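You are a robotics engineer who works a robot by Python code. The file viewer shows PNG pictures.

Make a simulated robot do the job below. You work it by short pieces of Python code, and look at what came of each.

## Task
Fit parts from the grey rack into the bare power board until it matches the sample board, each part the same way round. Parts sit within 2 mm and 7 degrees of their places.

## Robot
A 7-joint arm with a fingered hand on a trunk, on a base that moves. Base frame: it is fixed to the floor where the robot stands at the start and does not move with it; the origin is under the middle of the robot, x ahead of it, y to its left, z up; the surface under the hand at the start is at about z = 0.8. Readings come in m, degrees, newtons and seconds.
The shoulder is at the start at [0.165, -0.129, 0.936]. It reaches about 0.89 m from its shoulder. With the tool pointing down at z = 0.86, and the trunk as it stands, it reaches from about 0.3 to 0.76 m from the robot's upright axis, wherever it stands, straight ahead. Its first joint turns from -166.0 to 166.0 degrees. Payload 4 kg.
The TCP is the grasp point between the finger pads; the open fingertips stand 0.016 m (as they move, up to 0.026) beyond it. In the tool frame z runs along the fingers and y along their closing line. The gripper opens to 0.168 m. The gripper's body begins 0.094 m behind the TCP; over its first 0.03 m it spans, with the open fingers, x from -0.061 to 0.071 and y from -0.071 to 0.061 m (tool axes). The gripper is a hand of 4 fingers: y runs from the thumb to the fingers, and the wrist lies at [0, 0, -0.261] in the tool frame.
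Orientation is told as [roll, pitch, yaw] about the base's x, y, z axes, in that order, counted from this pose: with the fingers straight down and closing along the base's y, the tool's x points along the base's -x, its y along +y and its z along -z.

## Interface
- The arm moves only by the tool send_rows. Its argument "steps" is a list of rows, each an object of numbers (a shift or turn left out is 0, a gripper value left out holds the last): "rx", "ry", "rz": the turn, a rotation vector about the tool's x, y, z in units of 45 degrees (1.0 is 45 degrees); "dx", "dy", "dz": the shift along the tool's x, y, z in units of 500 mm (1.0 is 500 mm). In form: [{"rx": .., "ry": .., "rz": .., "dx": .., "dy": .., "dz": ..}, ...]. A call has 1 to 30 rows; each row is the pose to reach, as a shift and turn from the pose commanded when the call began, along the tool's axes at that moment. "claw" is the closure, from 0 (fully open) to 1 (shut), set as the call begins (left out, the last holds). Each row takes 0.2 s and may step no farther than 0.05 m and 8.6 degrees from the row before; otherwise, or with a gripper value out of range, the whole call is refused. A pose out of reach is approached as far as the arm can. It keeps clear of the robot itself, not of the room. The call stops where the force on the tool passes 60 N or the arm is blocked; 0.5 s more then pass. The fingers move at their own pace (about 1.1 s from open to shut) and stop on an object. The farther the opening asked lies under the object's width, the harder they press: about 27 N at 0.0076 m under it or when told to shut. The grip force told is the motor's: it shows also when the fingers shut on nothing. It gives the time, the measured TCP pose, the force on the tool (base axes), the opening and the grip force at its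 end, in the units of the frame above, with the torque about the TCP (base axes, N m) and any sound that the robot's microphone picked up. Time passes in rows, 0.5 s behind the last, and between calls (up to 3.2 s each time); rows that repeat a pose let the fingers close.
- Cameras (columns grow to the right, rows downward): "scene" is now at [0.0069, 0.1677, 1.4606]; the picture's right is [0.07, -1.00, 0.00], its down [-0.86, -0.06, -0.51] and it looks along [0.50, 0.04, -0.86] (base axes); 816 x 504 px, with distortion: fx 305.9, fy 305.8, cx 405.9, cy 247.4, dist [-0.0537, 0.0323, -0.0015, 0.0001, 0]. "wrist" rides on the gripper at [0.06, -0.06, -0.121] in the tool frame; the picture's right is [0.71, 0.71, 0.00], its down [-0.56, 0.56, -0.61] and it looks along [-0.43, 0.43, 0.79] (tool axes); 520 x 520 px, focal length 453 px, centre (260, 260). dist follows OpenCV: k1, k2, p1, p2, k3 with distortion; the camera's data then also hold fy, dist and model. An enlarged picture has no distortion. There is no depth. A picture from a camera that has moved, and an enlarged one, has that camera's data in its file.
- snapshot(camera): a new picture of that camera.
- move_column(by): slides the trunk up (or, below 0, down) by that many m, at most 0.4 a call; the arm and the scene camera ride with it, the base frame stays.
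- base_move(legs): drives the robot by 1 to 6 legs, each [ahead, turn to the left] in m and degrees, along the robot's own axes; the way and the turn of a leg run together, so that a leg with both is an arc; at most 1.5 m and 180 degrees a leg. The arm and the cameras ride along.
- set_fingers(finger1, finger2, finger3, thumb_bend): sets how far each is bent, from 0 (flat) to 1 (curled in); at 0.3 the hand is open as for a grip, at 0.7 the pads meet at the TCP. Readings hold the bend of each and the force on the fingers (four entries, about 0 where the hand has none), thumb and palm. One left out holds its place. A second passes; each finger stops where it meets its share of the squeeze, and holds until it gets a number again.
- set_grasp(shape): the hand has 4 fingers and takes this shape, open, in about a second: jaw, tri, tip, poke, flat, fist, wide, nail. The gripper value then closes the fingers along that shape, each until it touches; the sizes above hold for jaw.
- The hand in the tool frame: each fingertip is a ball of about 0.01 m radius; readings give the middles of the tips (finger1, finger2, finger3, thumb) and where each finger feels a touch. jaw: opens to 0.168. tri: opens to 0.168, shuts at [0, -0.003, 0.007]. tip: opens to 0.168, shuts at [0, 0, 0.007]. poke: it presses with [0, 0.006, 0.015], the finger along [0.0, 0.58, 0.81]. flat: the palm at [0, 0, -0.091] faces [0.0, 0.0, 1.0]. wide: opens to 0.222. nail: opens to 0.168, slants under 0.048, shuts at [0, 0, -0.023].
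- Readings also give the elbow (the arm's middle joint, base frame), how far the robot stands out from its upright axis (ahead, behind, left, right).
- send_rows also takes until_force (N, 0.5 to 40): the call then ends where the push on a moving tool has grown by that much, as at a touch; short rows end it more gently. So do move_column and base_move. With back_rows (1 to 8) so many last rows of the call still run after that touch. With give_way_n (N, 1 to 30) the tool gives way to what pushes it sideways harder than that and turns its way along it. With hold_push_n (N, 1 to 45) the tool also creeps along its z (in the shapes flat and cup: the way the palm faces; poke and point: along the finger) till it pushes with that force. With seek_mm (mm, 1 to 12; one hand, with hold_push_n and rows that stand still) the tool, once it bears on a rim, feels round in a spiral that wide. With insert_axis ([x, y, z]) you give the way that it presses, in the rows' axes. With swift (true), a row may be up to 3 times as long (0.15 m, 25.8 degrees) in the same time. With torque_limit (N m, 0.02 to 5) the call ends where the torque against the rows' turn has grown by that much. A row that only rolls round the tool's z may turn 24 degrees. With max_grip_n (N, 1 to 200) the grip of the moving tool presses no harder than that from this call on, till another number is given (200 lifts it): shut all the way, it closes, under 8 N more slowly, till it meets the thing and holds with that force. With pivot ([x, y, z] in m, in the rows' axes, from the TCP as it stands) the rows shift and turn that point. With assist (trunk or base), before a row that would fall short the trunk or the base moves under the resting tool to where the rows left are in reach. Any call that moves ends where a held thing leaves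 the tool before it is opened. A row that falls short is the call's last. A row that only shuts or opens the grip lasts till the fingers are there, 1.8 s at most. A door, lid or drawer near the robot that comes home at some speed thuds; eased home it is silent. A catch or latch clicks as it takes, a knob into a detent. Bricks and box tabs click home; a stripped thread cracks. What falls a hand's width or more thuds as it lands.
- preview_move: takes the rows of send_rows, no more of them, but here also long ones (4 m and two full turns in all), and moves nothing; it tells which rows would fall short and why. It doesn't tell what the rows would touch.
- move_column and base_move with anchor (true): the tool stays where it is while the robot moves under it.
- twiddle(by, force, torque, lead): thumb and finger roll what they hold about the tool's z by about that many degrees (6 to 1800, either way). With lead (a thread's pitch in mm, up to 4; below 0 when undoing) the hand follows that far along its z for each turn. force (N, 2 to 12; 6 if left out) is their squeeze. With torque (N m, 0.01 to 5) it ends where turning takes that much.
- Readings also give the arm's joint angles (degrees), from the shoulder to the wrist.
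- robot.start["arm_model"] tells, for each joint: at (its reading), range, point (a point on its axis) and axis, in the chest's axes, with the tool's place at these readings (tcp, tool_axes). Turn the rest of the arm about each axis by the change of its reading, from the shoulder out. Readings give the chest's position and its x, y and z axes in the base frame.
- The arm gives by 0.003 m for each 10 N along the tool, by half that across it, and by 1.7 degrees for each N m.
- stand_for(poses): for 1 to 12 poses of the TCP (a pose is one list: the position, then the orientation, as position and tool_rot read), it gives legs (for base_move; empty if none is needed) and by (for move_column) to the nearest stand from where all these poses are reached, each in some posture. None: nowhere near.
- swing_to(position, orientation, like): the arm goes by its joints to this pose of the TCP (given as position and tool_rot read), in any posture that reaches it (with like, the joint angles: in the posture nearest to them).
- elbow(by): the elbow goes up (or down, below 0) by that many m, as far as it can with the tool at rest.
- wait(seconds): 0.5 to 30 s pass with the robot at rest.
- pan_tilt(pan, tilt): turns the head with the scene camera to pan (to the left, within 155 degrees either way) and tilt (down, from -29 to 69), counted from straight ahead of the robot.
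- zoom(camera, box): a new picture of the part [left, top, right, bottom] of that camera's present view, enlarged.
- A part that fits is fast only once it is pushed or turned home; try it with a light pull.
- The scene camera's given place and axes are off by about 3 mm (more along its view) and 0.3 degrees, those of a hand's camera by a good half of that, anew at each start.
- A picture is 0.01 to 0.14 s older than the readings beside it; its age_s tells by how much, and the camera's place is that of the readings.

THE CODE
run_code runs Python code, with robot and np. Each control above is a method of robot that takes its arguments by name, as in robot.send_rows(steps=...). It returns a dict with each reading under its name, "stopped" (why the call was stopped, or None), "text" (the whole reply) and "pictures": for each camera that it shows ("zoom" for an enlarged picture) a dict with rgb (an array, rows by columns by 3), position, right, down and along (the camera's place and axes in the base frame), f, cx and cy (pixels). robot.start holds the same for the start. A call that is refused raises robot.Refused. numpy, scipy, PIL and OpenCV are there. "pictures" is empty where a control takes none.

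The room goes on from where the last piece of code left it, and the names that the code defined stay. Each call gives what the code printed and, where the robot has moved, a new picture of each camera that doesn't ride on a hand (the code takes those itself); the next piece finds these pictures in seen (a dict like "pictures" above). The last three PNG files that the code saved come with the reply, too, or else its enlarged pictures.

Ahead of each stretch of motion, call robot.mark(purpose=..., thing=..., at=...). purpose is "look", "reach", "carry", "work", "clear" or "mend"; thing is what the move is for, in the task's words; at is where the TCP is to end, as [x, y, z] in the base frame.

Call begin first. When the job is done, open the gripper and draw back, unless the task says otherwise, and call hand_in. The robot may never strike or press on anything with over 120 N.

Request:
begin()

```text
The code runs in /workdir/runs/start0.
time: 0.0
position: [0.3514, 0.01, 1.1191]
tool_rot: [0.1, -0.1, 0.0]
ft_force: [0.1, 0.4, 0.4]
ft_torque: [0.01, 0.01, 0.0]
finger_gap: 0.1681
gripper_force: 0.0
shape: jaw
bend: [0.3, 0.3, 0.3, 0.3]
finger forces: [0.0, 0.1, 0.0, 0.0, 0.0, 0.0]
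fingertips: [[0.0928, -0.001, 0.007], [0.0004, 0.0925, 0.0071], [-0.0928, 0.0002, 0.0066], [-0.0002, -0.0927, 0.0067]]
joint angles: [50.8, -87.4, -15.8, 92.2, 0.0, 103.5, -53.4]
elbow: [0.1323, -0.1511, 1.2777]
trunk travel left (down, up): [-0.5, 0.09]
robot x, y, heading: [-0.0022, 0.004, 0.1]
stands out: [0.457, 0.255, 0.267, 0.267]
chest position: [0.0004, 0.001, 1.0159]
chest axes: [[1.0, 0.0, 0.0], [0.0, 1.0, 0.0], [0.0, 0.0, 1.0]]
head pan, tilt: [4.0, 59.6]
at 0 s; pictures: scene
```

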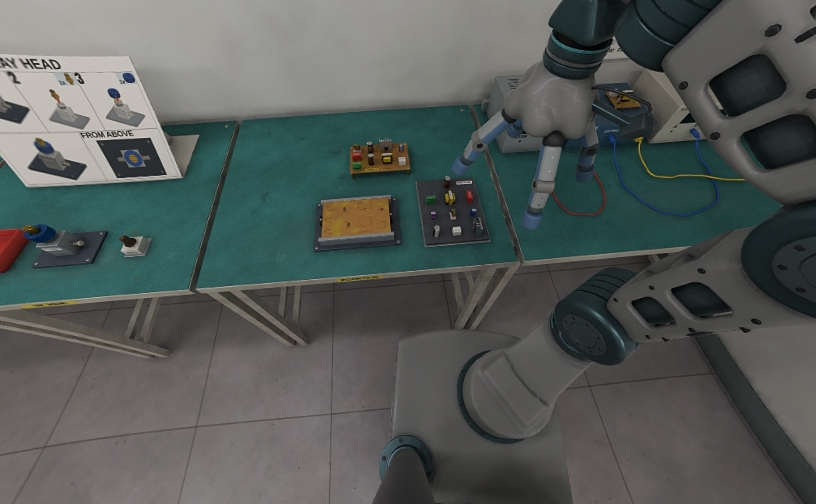

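```python
print(robot.start.keys())
print(robot.start['arm_model'])
from PIL import Image
def save(p,name): Image.fromarray(p['rgb']).save(name)
Z={}
for n,b in dict(sample=[335,125,425,190],board=[305,180,410,260],rack=[405,165,505,255]).items():
    r=robot.zoom(camera='scene',box=b)
    p=r['pictures']['zoom']; Z[n]=p
    print(n,p['rgb'].shape,{k:v for k,v in p.items() if k!='rgb'})
    save(p,n+'.png')
```

```text
dict_keys(['stopped', 'text', 'time', 'position', 'tool_rot', 'ft_force', 'ft_torque', 'finger_gap', 'gripper_force', 'shape', 'bend', 'finger forces', 'fingertips', 'joint angles', 'elbow', 'trunk travel left (down, up)', 'robot x, y, heading', 'stands out', 'chest position', 'chest axes', 'head pan, tilt', 'pictures', 'arm_model'])
{'at': [50.85, -87.42, -15.75, 92.23, 0.02, 103.52, -53.44], 'range': [[-164.0, 164.0], [-135.0, 135.0], [-84.0, 118.0], [2.0, 147.0], [-84.0, 84.0], [-115.0, 115.0], [-172.0, 172.0]], 'point': [[0.06, 0.0, -0.1597], [0.1648, -0.1287, -0.0797], [0.1648, -0.1287, 0.0001], [0.1354, -0.1505, 0.2622], [0.2938, -0.033, 0.3467], [0.3523, 0.0104, 0.3642], [0.3523, 0.0104, 0.2942]], 'axis': [[0.0, 0.0, -1.0], [0.0, 0.0, -1.0], [-0.5959, 0.8031, 0.0], [-0.5959, 0.8031, 0.0], [0.1877, 0.1393, -0.9723], [-0.5957, 0.8032, 0.0001], [0.0, 0.0001, -1.0]], 'slides': [False, False, False, False, False, False, False], 'tcp': [0.3523, 0.0104, 0.1034], 'tool_axes': [[-1.0, 0.0, 0.0], [0.0, 1.0, 0.0001], [0.0, 0.0001, -1.0]]}
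sample (504, 816, 3) {'position': array([0.0069, 0.1677, 1.4606]), 'right': array([ 0.0705, -0.9975,  0.    ]), 'down': array([-0.8606, -0.0609, -0.5056]), 'along': array([ 0.5043,  0.0357, -0.8628]), 'f': 2333.7, 'cx': 607.6, 'cy': 941.9, 'age_s': 0.018}
board (504, 816, 3) {'position': array([0.0069, 0.1677, 1.4606]), 'right': array([ 0.0705, -0.9975,  0.    ]), 'down': array([-0.8606, -0.0609, -0.5056]), 'along': array([ 0.5043,  0.0357, -0.8628]), 'f': 1911.1, 'cx': 712.6, 'cy': 423.8, 'age_s': 0.018}
rack (504, 816, 3) {'position': array([0.0069, 0.1677, 1.4606]), 'right': array([ 0.0705, -0.9975,  0.    ]), 'down': array([-0.8606, -0.0609, -0.5056]), 'along': array([ 0.5043,  0.0357, -0.8628]), 'f': 1699.0, 'cx': 133.1, 'cy': 460.7, 'age_s': 0.018}
at 0 s; pictures: sample.png, board.png, rack.png
```

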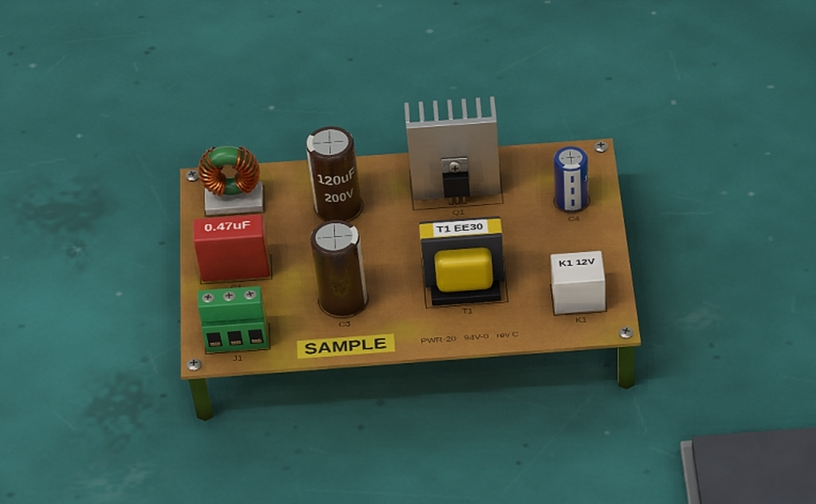

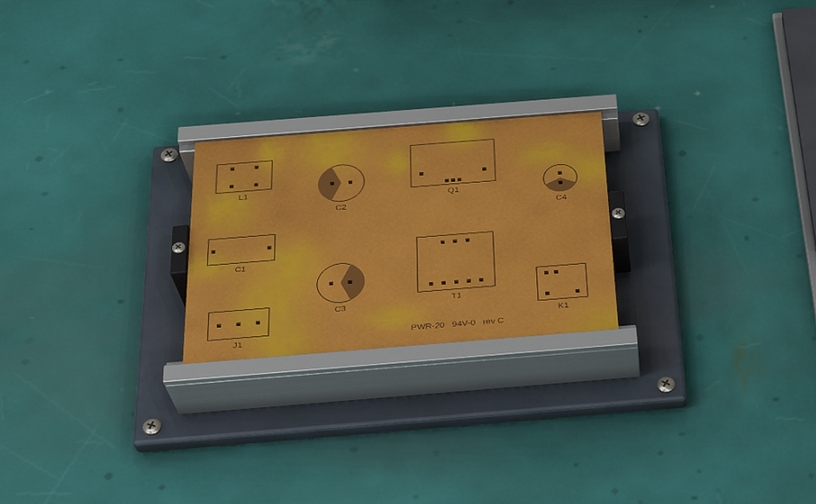

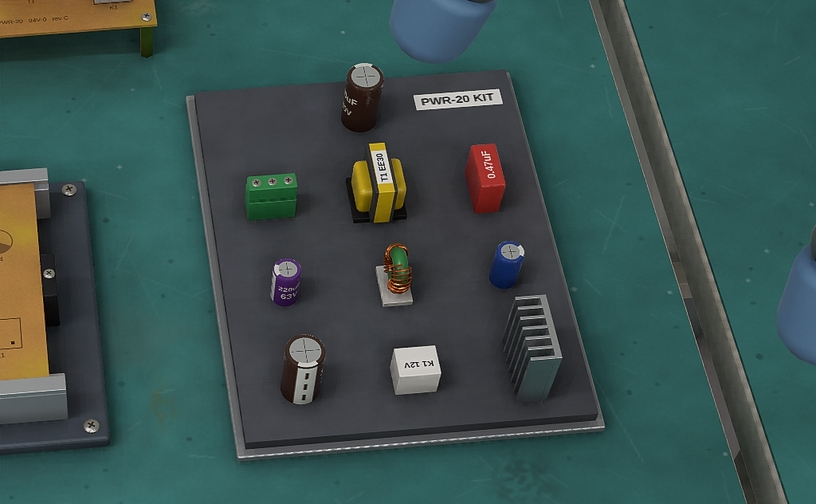

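```python
r=robot.snapshot(camera='wrist'); p=r['pictures']['wrist']; W0=p
print({k:v for k,v in p.items() if k!='rgb'}); save(p,'w0.png')
print(r['text'])
for n,b in dict(rackA=[412,170,492,220],rackB=[415,205,495,255]).items():
    r=robot.zoom(camera='scene',box=b)
    p=r['pictures']['zoom']; Z[n]=p
    print(n,p['rgb'].shape,{k:v for k,v in p.items() if k!='rgb'})
    save(p,n+'.png')
```

```text
{'position': array([ 0.2918, -0.0506,  1.2421]), 'right': array([-7.075e-01,  7.067e-01,  1.000e-04]), 'down': array([0.5572, 0.5578, 0.615 ]), 'along': array([ 0.4346,  0.4352, -0.7885]), 'f': 453.1, 'cx': 260.0, 'cy': 260.0, 'age_s': 0.026}
taken
rackA (504, 816, 3) {'position': array([0.0069, 0.1677, 1.4606]), 'right': array([ 0.0705, -0.9975,  0.    ]), 'down': array([-0.8606, -0.0609, -0.5056]), 'along': array([ 0.5043,  0.0357, -0.8628]), 'f': 3055.9, 'cx': -55.5, 'cy': 777.6, 'age_s': 0.018}
rackB (504, 816, 3) {'position': array([0.0069, 0.1677, 1.4606]), 'right': array([ 0.0705, -0.9975,  0.    ]), 'down': array([-0.8606, -0.0609, -0.5056]), 'along': array([ 0.5043,  0.0357, -0.8628]), 'f': 3061.0, 'cx': -85.2, 'cy': 426.3, 'age_s': 0.018}
at 0 s; pictures: w0.png, rackA.png, rackB.png
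```

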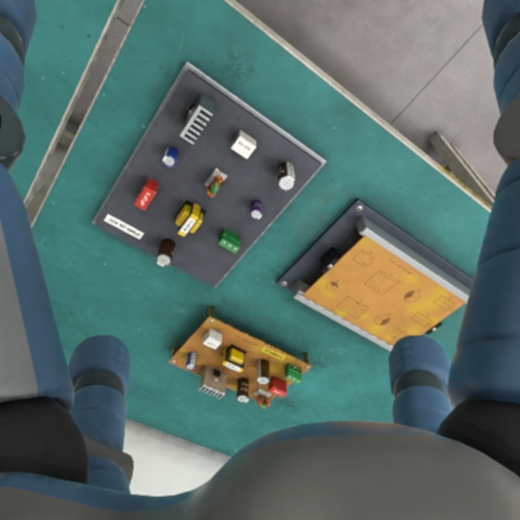

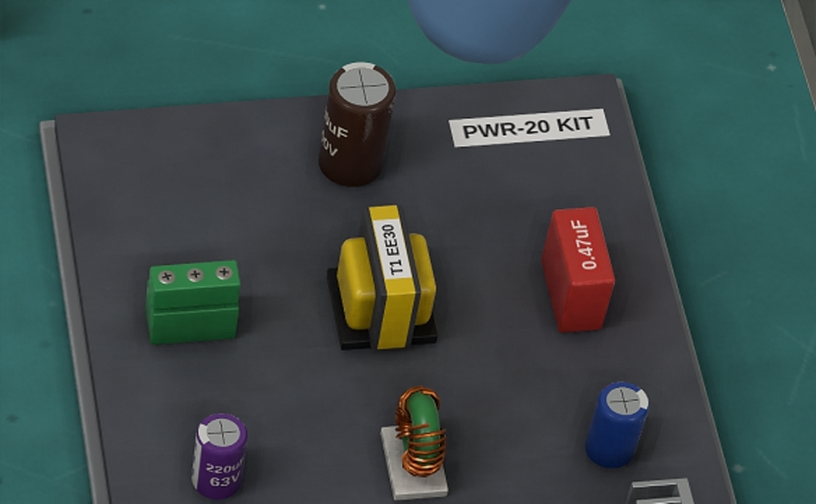

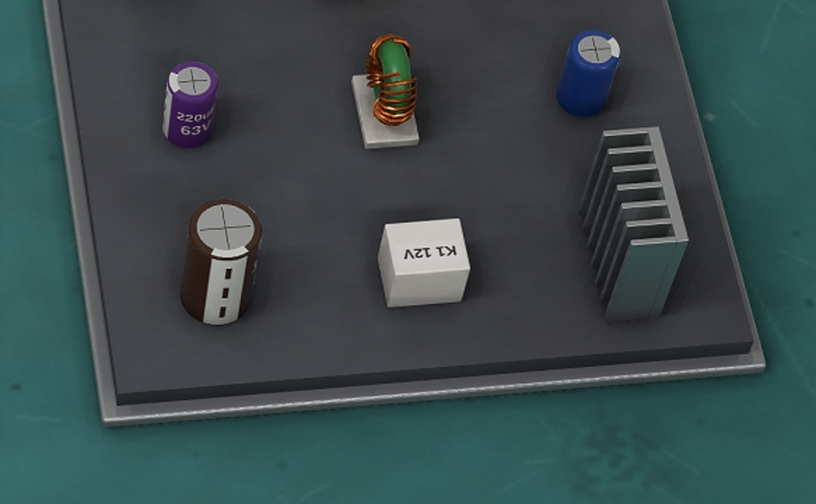

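```python
for n,b in dict(wrack=[90,55,330,295],wboard=[275,190,475,390],wsample=[165,290,315,440]).items():
    r=robot.zoom(camera='wrist',box=b)
    p=r['pictures']['zoom']; Z[n]=p
    print(n,p['rgb'].shape,{k:v for k,v in p.items() if k!='rgb'})
    save(p,n+'.png')
```

```text
wrack (520, 520, 3) {'position': array([ 0.2918, -0.0506,  1.2421]), 'right': array([-7.075e-01,  7.067e-01,  1.000e-04]), 'down': array([0.5572, 0.5578, 0.615 ]), 'along': array([ 0.4346,  0.4352, -0.7885]), 'f': 981.7, 'cx': 368.3, 'cy': 444.2, 'age_s': 0.026}
wboard (520, 520, 3) {'position': array([ 0.2918, -0.0506,  1.2421]), 'right': array([-7.075e-01,  7.067e-01,  1.000e-04]), 'down': array([0.5572, 0.5578, 0.615 ]), 'along': array([ 0.4346,  0.4352, -0.7885]), 'f': 1178.0, 'cx': -39.0, 'cy': 182.0, 'age_s': 0.026}
wsample (520, 520, 3) {'position': array([ 0.2918, -0.0506,  1.2421]), 'right': array([-7.075e-01,  7.067e-01,  1.000e-04]), 'down': array([0.5572, 0.5578, 0.615 ]), 'along': array([ 0.4346,  0.4352, -0.7885]), 'f': 1570.7, 'cx': 329.3, 'cy': -104.0, 'age_s': 0.026}
at 0 s; pictures: wrack.png, wboard.png, wsample.png
```

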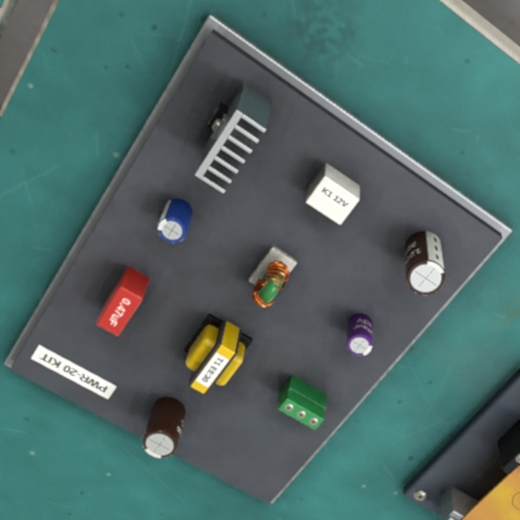

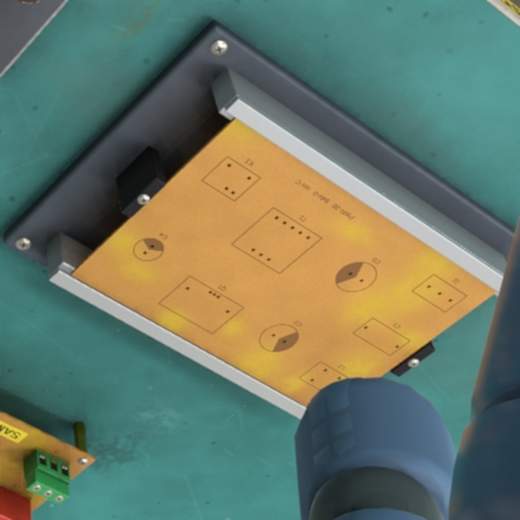

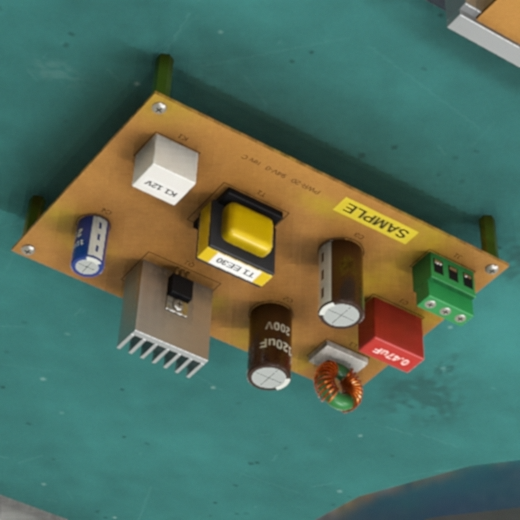

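```python
def ray(p,u,v):
    d=p['right']*(u-p['cx'])/p['f']+p['down']*(v-p['cy'])/p['f']+p['along']
    return np.array(p['position']),d/np.linalg.norm(d)
def atz(p,u,v,z):
    o,d=ray(p,u,v); return o+d*(z-o[2])/d[2]
def proj(p,X):
    X=np.asarray(X,float); R=np.array([p['right'],p['down'],p['along']])
    q=(X-p['position'])@np.linalg.inv(R)
    return np.stack([p['cx']+p['f']*q[...,0]/q[...,2],p['cy']+p['f']*q[...,1]/q[...,2]],-1)
def tri(*obs):
    A=np.zeros((3,3));b=np.zeros(3);rs=[]
    for p,u,v in obs:
        o,d=ray(p,u,v);M=np.eye(3)-np.outer(d,d);A+=M;b+=M@o;rs.append((o,M))
    X=np.linalg.solve(A,b)
    return X,[round(1000*np.linalg.norm(M@(X-o)),2) for o,M in rs]
np.set_printoptions(precision=4,suppress=True,linewidth=150)
def T(n,*o):
    X,e=tri(*[(Z[a],u,v) for a,u,v in o]);print(n,X,e);return X
T('C4',('board',560,177.5),('wboard',148.5,249))
T('C2',('board',341,183),('wboard',279,338))
T('C3',('board',340.5,283),('wboard',355,276.5))
T('J1',('board',238.5,324),('wboard',440,293))
T('K1 hole',('board',577.5,291),('wboard',229,165.5))
T('screw base nr',('board',666,384),('wboard',220,47))
T('screw base fr',('board',641,118),('wboard',24,244))
T('brown far top',('rackA',362,86),('wrack',160,444))
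T('brown near top',('rackB',224,228),('wrack',426,277))
T('blue top',('rackB',597,48),('wrack',171,230))
T('purple top',('rackB',192,80),('wrack',360,345))
T('green mid screw',('rackA',195,274),('wrack',302,414))
T('K1 top',('rackB',428,250),('wrack',333.5,198))
T('T1 top',('rackA',392,250),('wrack',213,370))
T('C1 top',('rackA',585,244),('wrack',121,311))
T('label',('rackA',529,128),('wrack',74,372))
T('tray corner',('rackB',104,424),('wrack',511,232))
T('s screw nr',('sample',626,332),('wsample',159,108))
T('s screw fr',('sample',601,146),('wsample',28,250))
T('s screw nl',('sample',194,364),('wsample',492,269))
T('s C2',('sample',331,142),('wsample',269,378))
T('s C3',('sample',336,237),('wsample',341,314))
T('s C4',('sample',571,158),('wsample',88,267))
T('s J1',('sample',229,295),('wsample',446,311))
```

```text
C4 [0.4844 0.264  0.8341] [np.float64(1.09), np.float64(1.09)]
C2 [0.4753 0.3533 0.8347] [np.float64(0.65), np.float64(0.65)]
C3 [0.4263 0.3451 0.8345] [np.float64(0.7), np.float64(0.7)]
J1 [0.4033 0.3812 0.8358] [np.float64(0.71), np.float64(0.71)]
K1 hole [0.4285 0.2507 0.8348] [np.float64(0.99), np.float64(0.99)]
screw base nr [0.4005 0.2134 0.8135] [np.float64(1.57), np.float64(1.57)]
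screw base fr [0.5353 0.2358 0.8124] [np.float64(1.31), np.float64(1.31)]
brown far top [0.5913 0.0954 0.841 ] [np.float64(1.82), np.float64(1.82)]
brown near top [0.4267 0.1213 0.8432] [np.float64(2.0), np.float64(2.0)]
blue top [0.4953 0.0265 0.8337] [np.float64(2.1), np.float64(2.1)]
purple top [0.4782 0.1298 0.8334] [np.float64(1.85), np.float64(1.85)]
green mid screw [0.5293 0.1381 0.8333] [np.float64(1.84), np.float64(1.84)]
K1 top [0.4341 0.0695 0.8279] [np.float64(2.06), np.float64(2.06)]
T1 top [0.5384 0.0869 0.8368] [np.float64(1.64), np.float64(1.64)]
C1 top [0.5453 0.0354 0.8346] [np.float64(2.25), np.float64(2.25)]
label [0.6079 0.0448 0.8101] [np.float64(1.95), np.float64(1.95)]
tray corner [0.3925 0.1476 0.8061] [np.float64(0.91), np.float64(0.91)]
s screw nr [0.6383 0.2054 0.827 ] [np.float64(1.07), np.float64(1.07)]
s screw fr [0.7383 0.222  0.8264] [np.float64(0.91), np.float64(0.91)]
s screw nl [0.6103 0.3625 0.8285] [np.float64(0.54), np.float64(0.54)]
s C2 [0.6971 0.3203 0.8584] [np.float64(0.37), np.float64(0.37)]
s C3 [0.6477 0.312  0.8579] [np.float64(0.59), np.float64(0.59)]
s C4 [0.7069 0.2311 0.8474] [np.float64(0.7), np.float64(0.7)]
s J1 [0.6251 0.349  0.8488] [np.float64(0.67), np.float64(0.67)]
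at 0 s; pictures: none, as the robot has not moved
```

```python
import cv2
def rectify(p,c,yaw,w,h,z,s=4000):
    # picture: right = u, up = v ; v axis at yaw
    a=np.radians(yaw); ev=np.array([np.cos(a),np.sin(a),0]); eu=np.array([np.sin(a),-np.cos(a),0])
    W,H=int(w*s),int(h*s)
    uu,vv=np.meshgrid((np.arange(W)-W/2)/s,(H/2-np.arange(H))/s)
    X=np.array([c[0],c[1],z])+uu[...,None]*eu+vv[...,None]*ev
    q=proj(p,X).astype(np.float32)-0.5
    return cv2.remap(p['rgb'],q[...,0],q[...,1],cv2.INTER_CUBIC)
im=rectify(Z['board'],[0.447,0.318],10,0.22,0.16,0.8345)
Image.fromarray(im).save('rb.png')
def zoom_at(cam,p,X,half):
    u,v=proj(p,X)
    r=robot.zoom(camera=cam,box=[int(u-half),int(v-half),int(u+half),int(v+half)])
    return r['pictures']['zoom']
ims=[]
for X in [[0.5913,0.0954,0.83],[0.4267,0.1213,0.83],[0.4953,0.0265,0.825],[0.4782,0.1298,0.825],[0.6971,0.3203,0.845],[0.6477,0.312,0.845],[0.7069,0.2311,0.84],[0.69,0.357,0.84],[0.487,0.078,0.825]]:
    z=zoom_at('wrist',W0,X,22); ims.append(cv2.resize(z['rgb'],(340,340)))
Image.fromarray(np.vstack([np.hstack(ims[i*3:i*3+3]) for i in range(3)])).save('det.png')
ims=[]
for b in [[345,138,379,160],[360,150,394,172],[383,143,417,165],[372,135,406,157]]:
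    z=robot.zoom(camera='scene',box=b)['pictures']['zoom']; ims.append(cv2.resize(z['rgb'],(612,378)))
Image.fromarray(np.vstack([np.hstack(ims[i*2:i*2+2]) for i in range(2)])).save('det2.png')
```

```text
at 0 s; pictures: rb.png, det.png, det2.png
```

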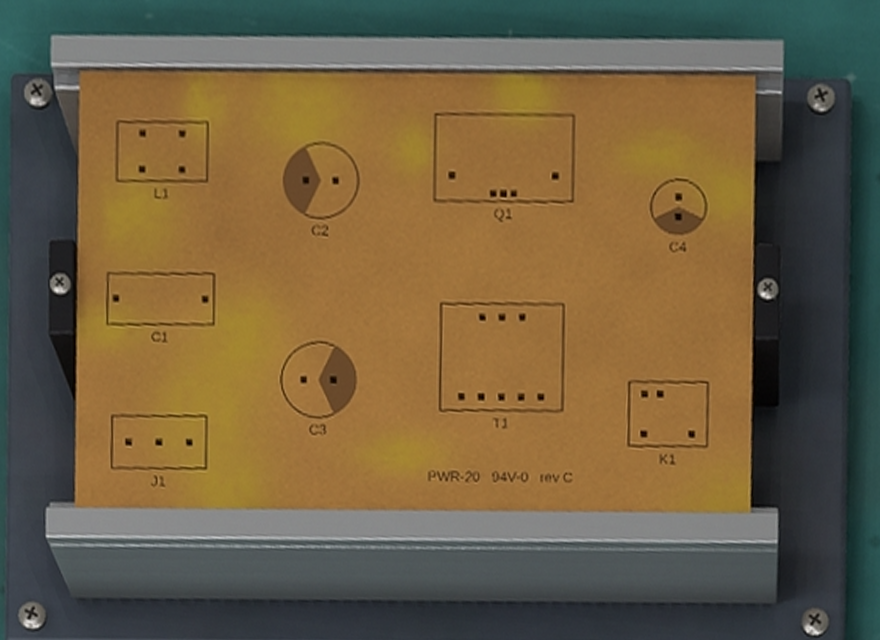

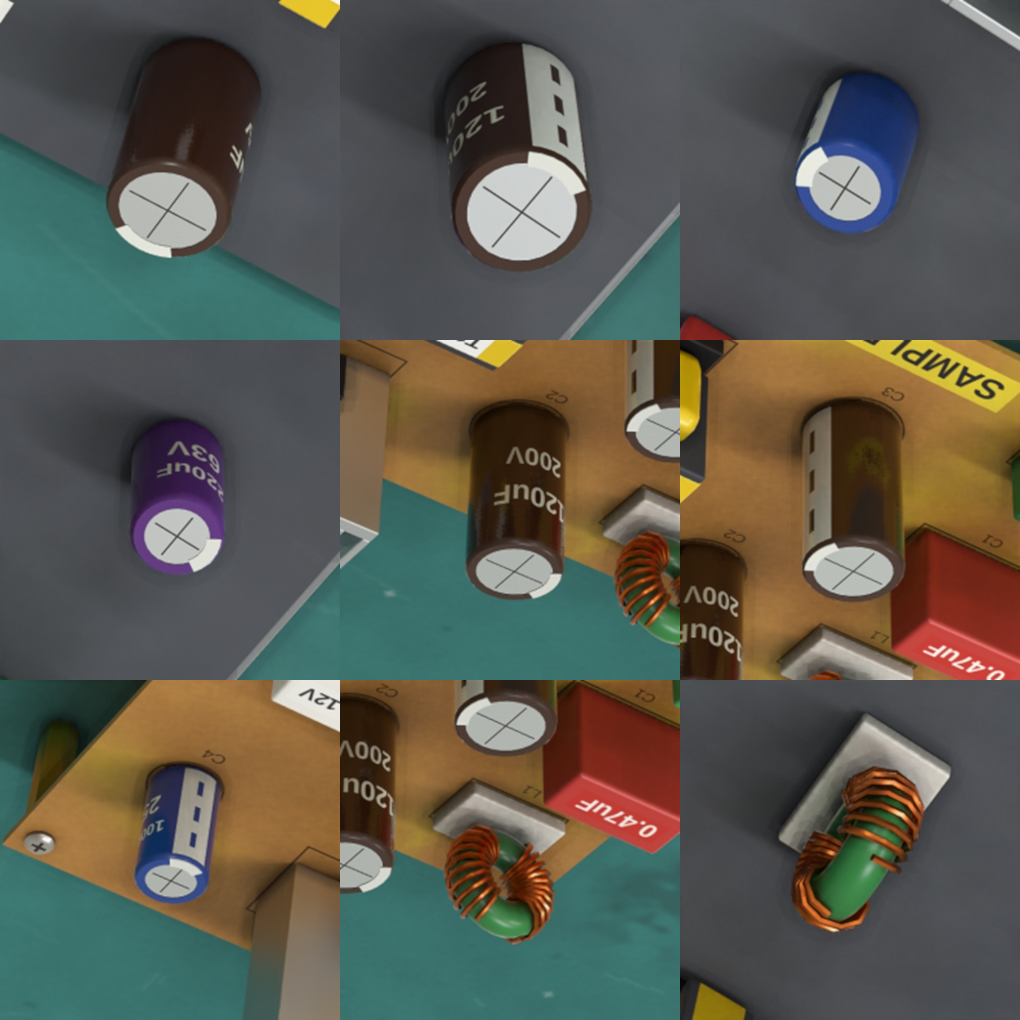

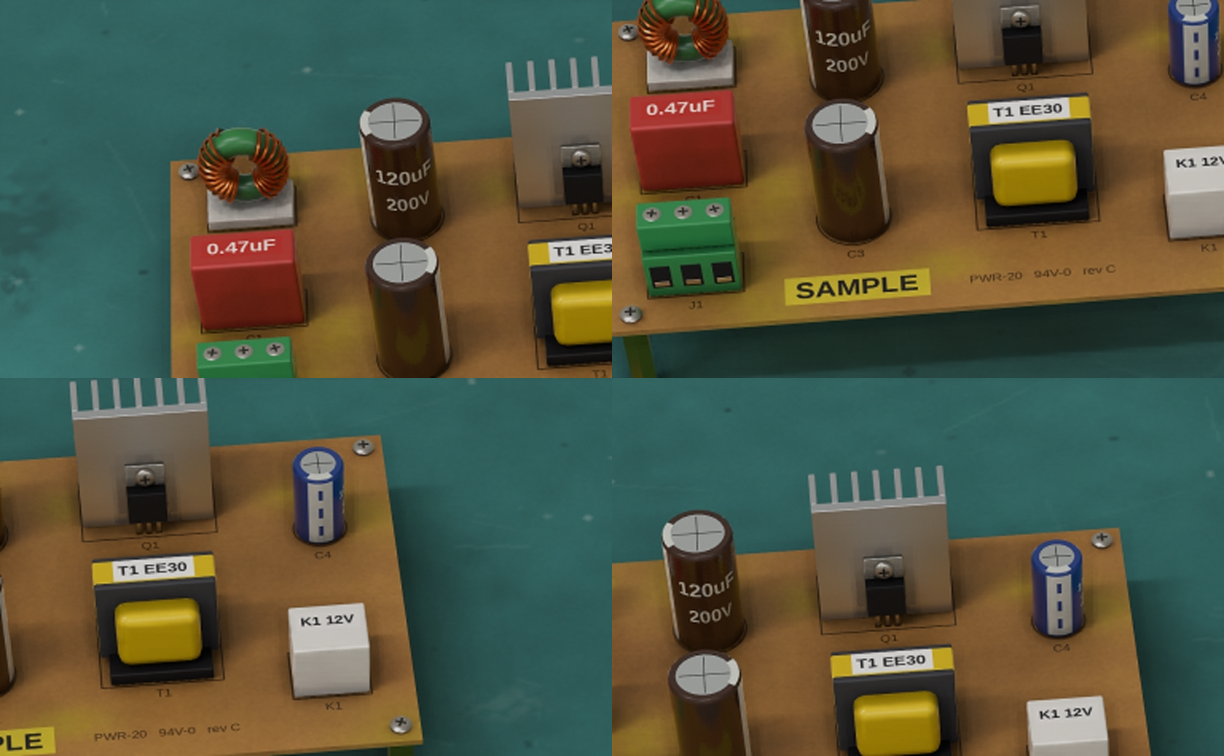

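```python
S0=robot.start['pictures']['scene']
def projS(X):
    p=S0; R=np.array([p['right'],p['down'],p['along']])
    q=(np.asarray(X,float)-p['position'])@R.T
    pt,_=cv2.projectPoints(q.reshape(1,3),np.zeros(3),np.zeros(3),np.array([[305.9,0,405.9],[0,305.8,247.4],[0,0,1]]),np.array([-0.0537,0.0323,-0.0015,0.0001,0]))
    return pt.ravel()
def zs(X,h=11):
    u,v=projS(X); w=h*816/504
    return robot.zoom(camera='scene',box=[round(u-w),round(v-h),round(u+w),round(v+h)])['pictures']['zoom']
rack0=dict(Q1=[0.442,0.018,0.828],K1=[0.434,0.0695,0.82],BN=[0.4267,0.1213,0.826],C4=[0.4953,0.0265,0.823],L1=[0.487,0.078,0.823],PU=[0.4782,0.1298,0.823],C1=[0.5453,0.0354,0.823],T1=[0.5384,0.0869,0.824],J1=[0.5293,0.1381,0.822],BF=[0.5913,0.0954,0.826])
ZS={k:zs(X,13) for k,X in rack0.items()}
ZW={k:zoom_at('wrist',W0,X,30) for k,X in rack0.items()}
def pair(k): return np.hstack([ZS[k]['rgb'],ZW[k]['rgb'][:504]])
for i,ks in enumerate([('Q1','T1'),('J1','K1'),('C1','L1')]):
    Image.fromarray(np.vstack([pair(k) for k in ks])).save(f'p{i}.png')
print({k:(ZS[k]['f'],ZW[k]['f']) for k in ZS})
```

```text
{'Q1': (4649.7, 3926.8), 'K1': (4649.7, 3926.8), 'BN': (4649.7, 3926.8), 'C4': (4649.7, 3926.8), 'L1': (4649.7, 3926.8), 'PU': (4649.7, 3926.8), 'C1': (4649.7, 3926.8), 'T1': (4649.7, 3926.8), 'J1': (4649.7, 3926.8), 'BF': (4649.7, 3926.8)}
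at 0 s; pictures: p0.png, p1.png, p2.png
```

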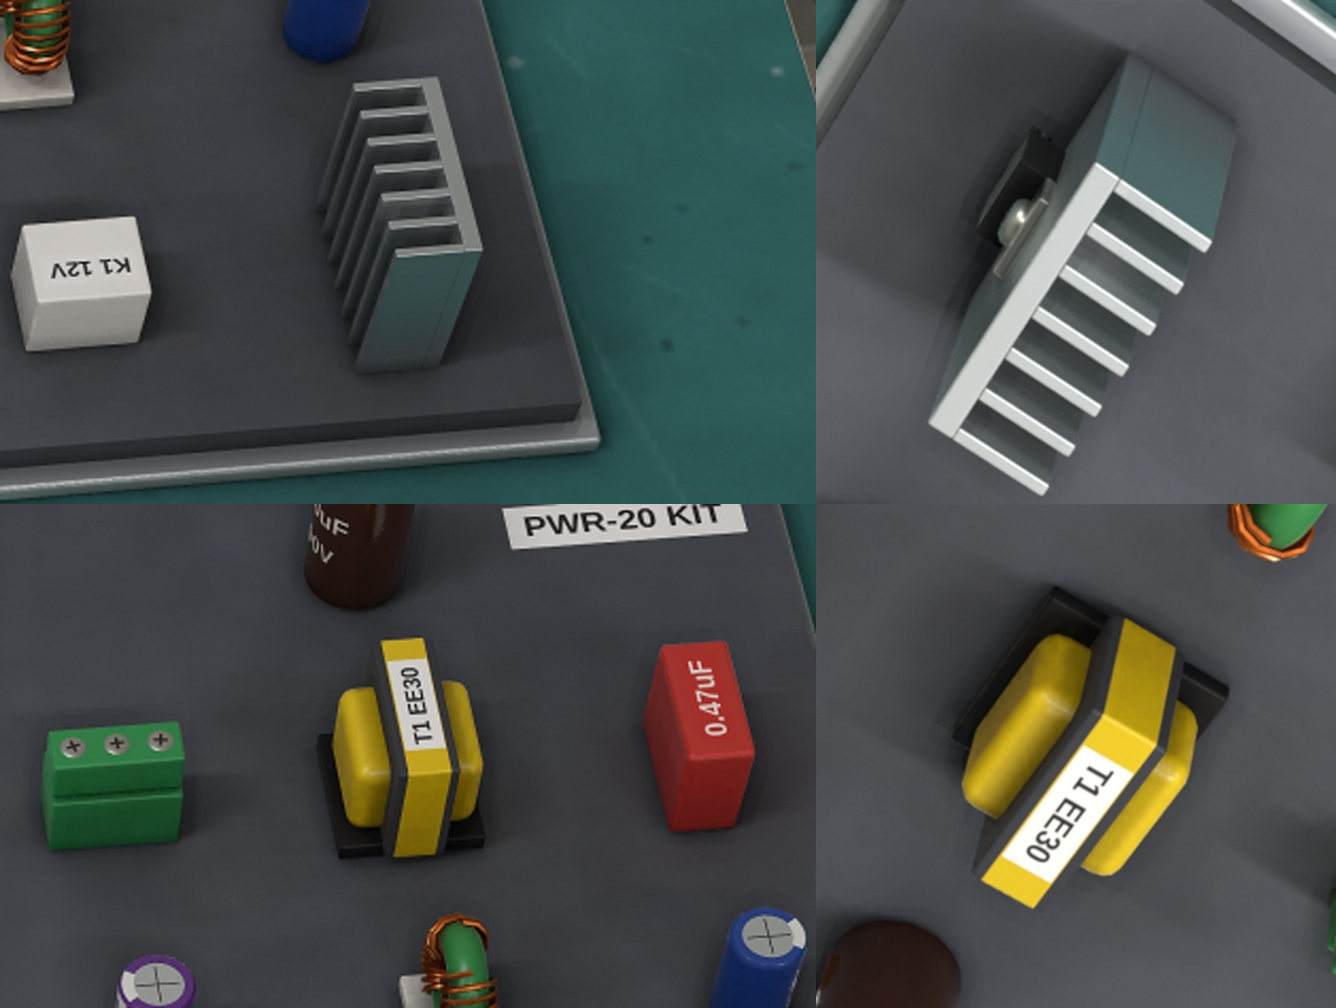

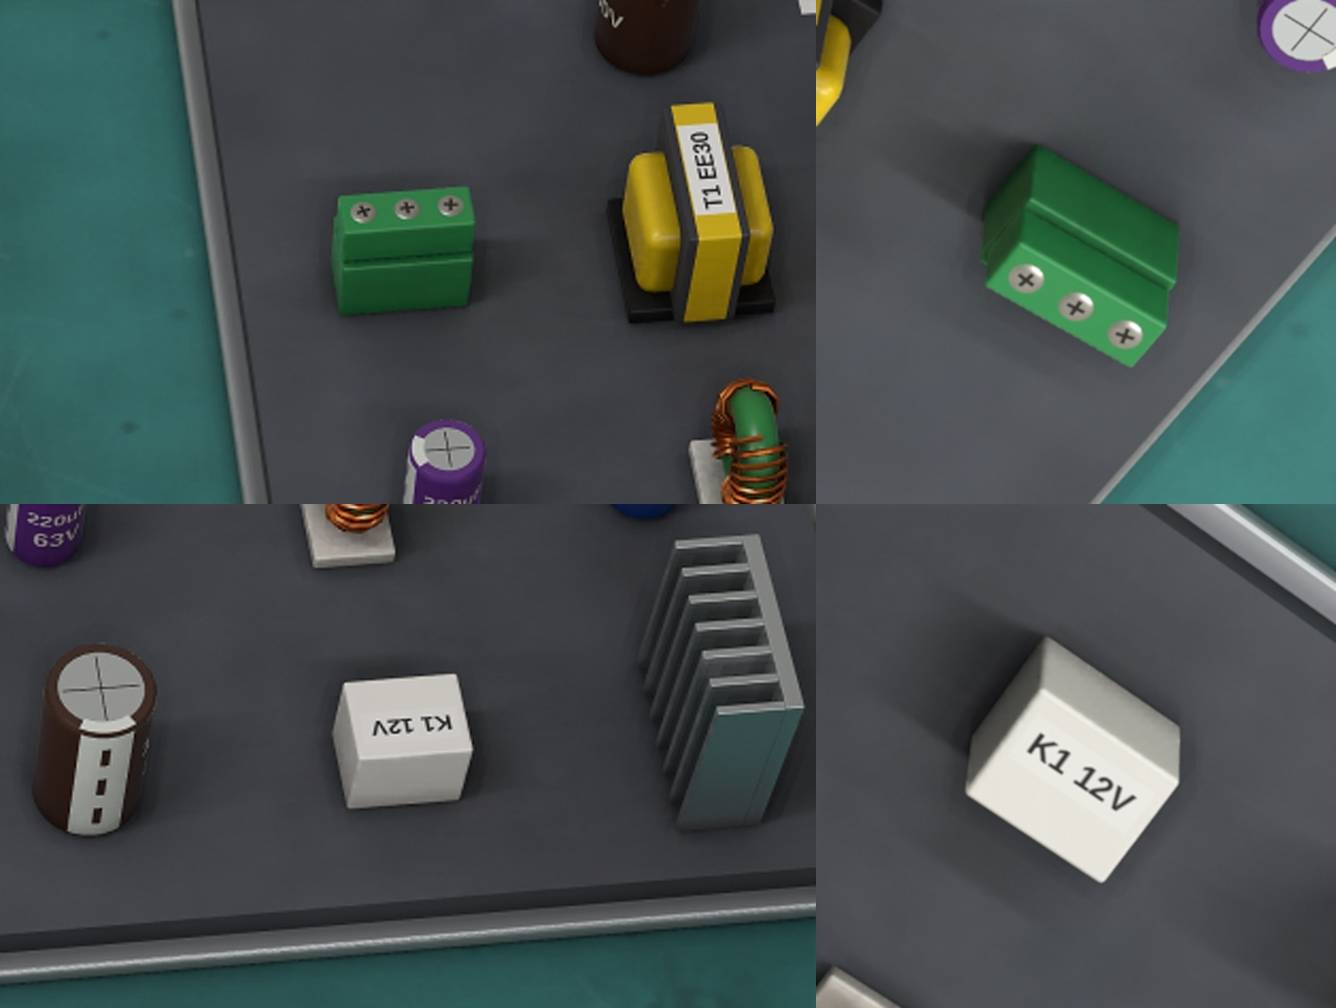

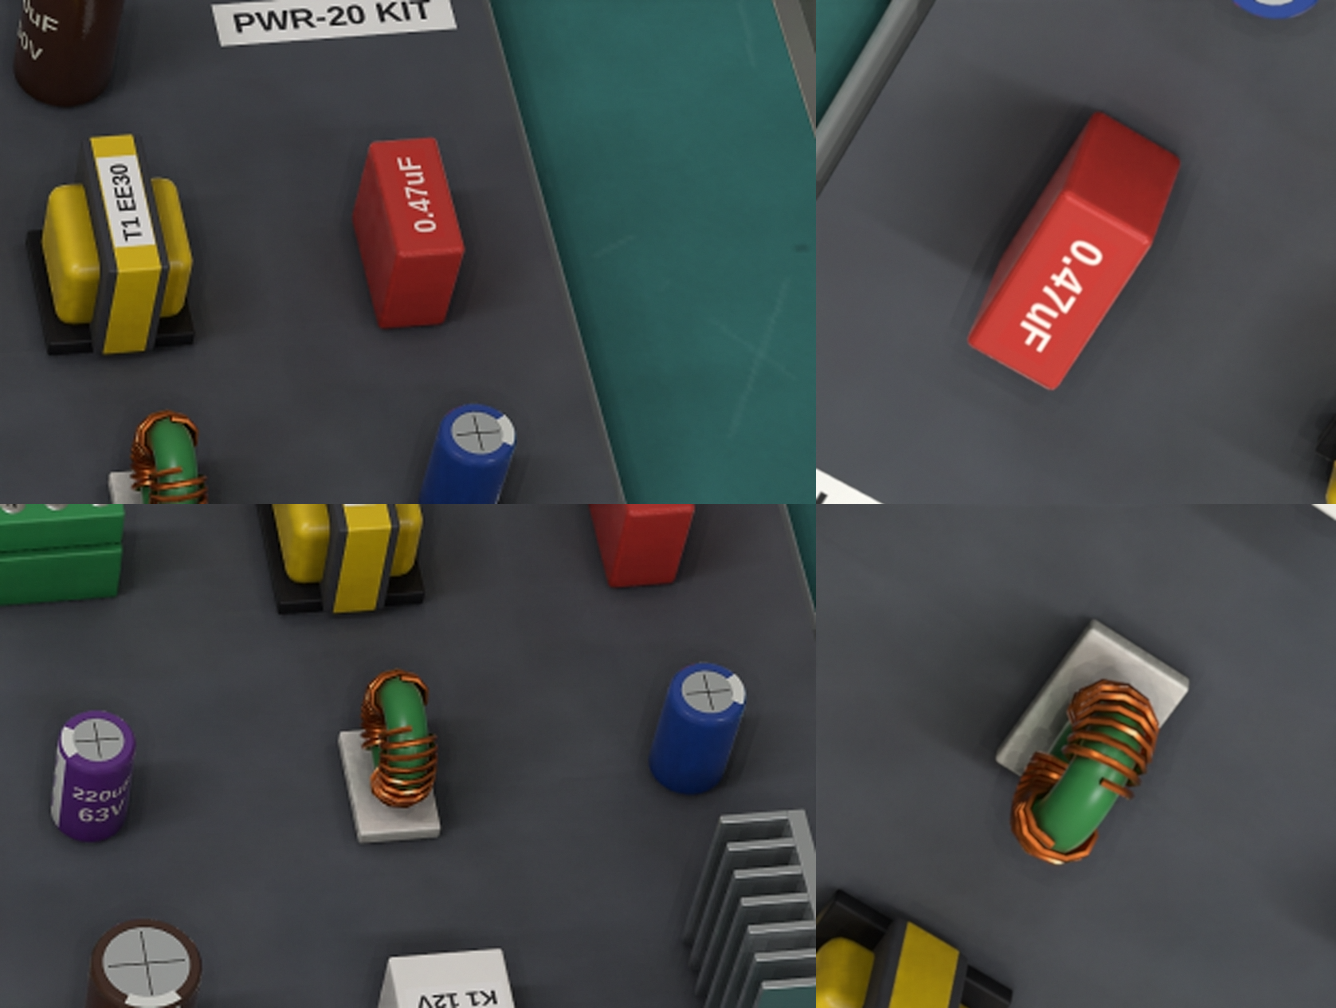

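```python
def Rz(a):
    a=np.radians(a);return np.array([[np.cos(a),-np.sin(a),0],[np.sin(a),np.cos(a),0],[0,0,1]])
def uv2w(c,yaw,u,v,z):
    a=np.radians(yaw); return np.array([c[0]+v*np.cos(a)+u*np.sin(a),c[1]+v*np.sin(a)-u*np.cos(a),z])
holes_px=dict(L1=[(142.5,133),(182,133),(142,169),(182,169.5)],C1=[(116,298.5),(205,299)],J1=[(128.5,442),(159,442),(189,442.5)],C2=[(306,180),(335.5,180.5)],C3=[(303.5,379.5),(333,379.5)],
 Q1=[(452,175),(555,176),(493,193.5),(503.5,193.5),(513.5,193.5)],T1=[(482.5,317),(502,317),(522,317),(461,396.5),(481,397),(501,397),(521,397),(541,397)],C4=[(678.5,197),(678.5,216.5)],K1=[(644.5,394),(660,394),(643.5,434),(691.5,434)])
Hw0={k:np.array([uv2w([0.447,0.318],10,(x-440)/4000,(320-y)/4000,0.8345) for x,y in v]) for k,v in holes_px.items()}
BS={k:zs(v.mean(0),11) for k,v in Hw0.items()}
BW={k:zoom_at('wrist',W0,v.mean(0),28) for k,v in Hw0.items()}
off=np.array([0.6971-0.4753,0.3203-0.3533,0.005])
SS={k:zs(v.mean(0)+off,11) for k,v in Hw0.items()}
SW={k:zoom_at('wrist',W0,v.mean(0)+off,24) for k,v in Hw0.items()}
Image.fromarray(np.vstack([np.hstack([BS[k]['rgb'],BW[k]['rgb'][:504]]) for k in ('Q1','T1')])).save('p0.png')
Image.fromarray(np.vstack([np.hstack([SS[k]['rgb'],SW[k]['rgb'][:504]]) for k in ('Q1','T1')])).save('p1.png')
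Image.fromarray(np.vstack([np.hstack([SS[k]['rgb'],SW[k]['rgb'][:504]]) for k in ('J1','K1')])).save('p2.png')
```

```text
at 0 s; pictures: p0.png, p1.png, p2.png
```

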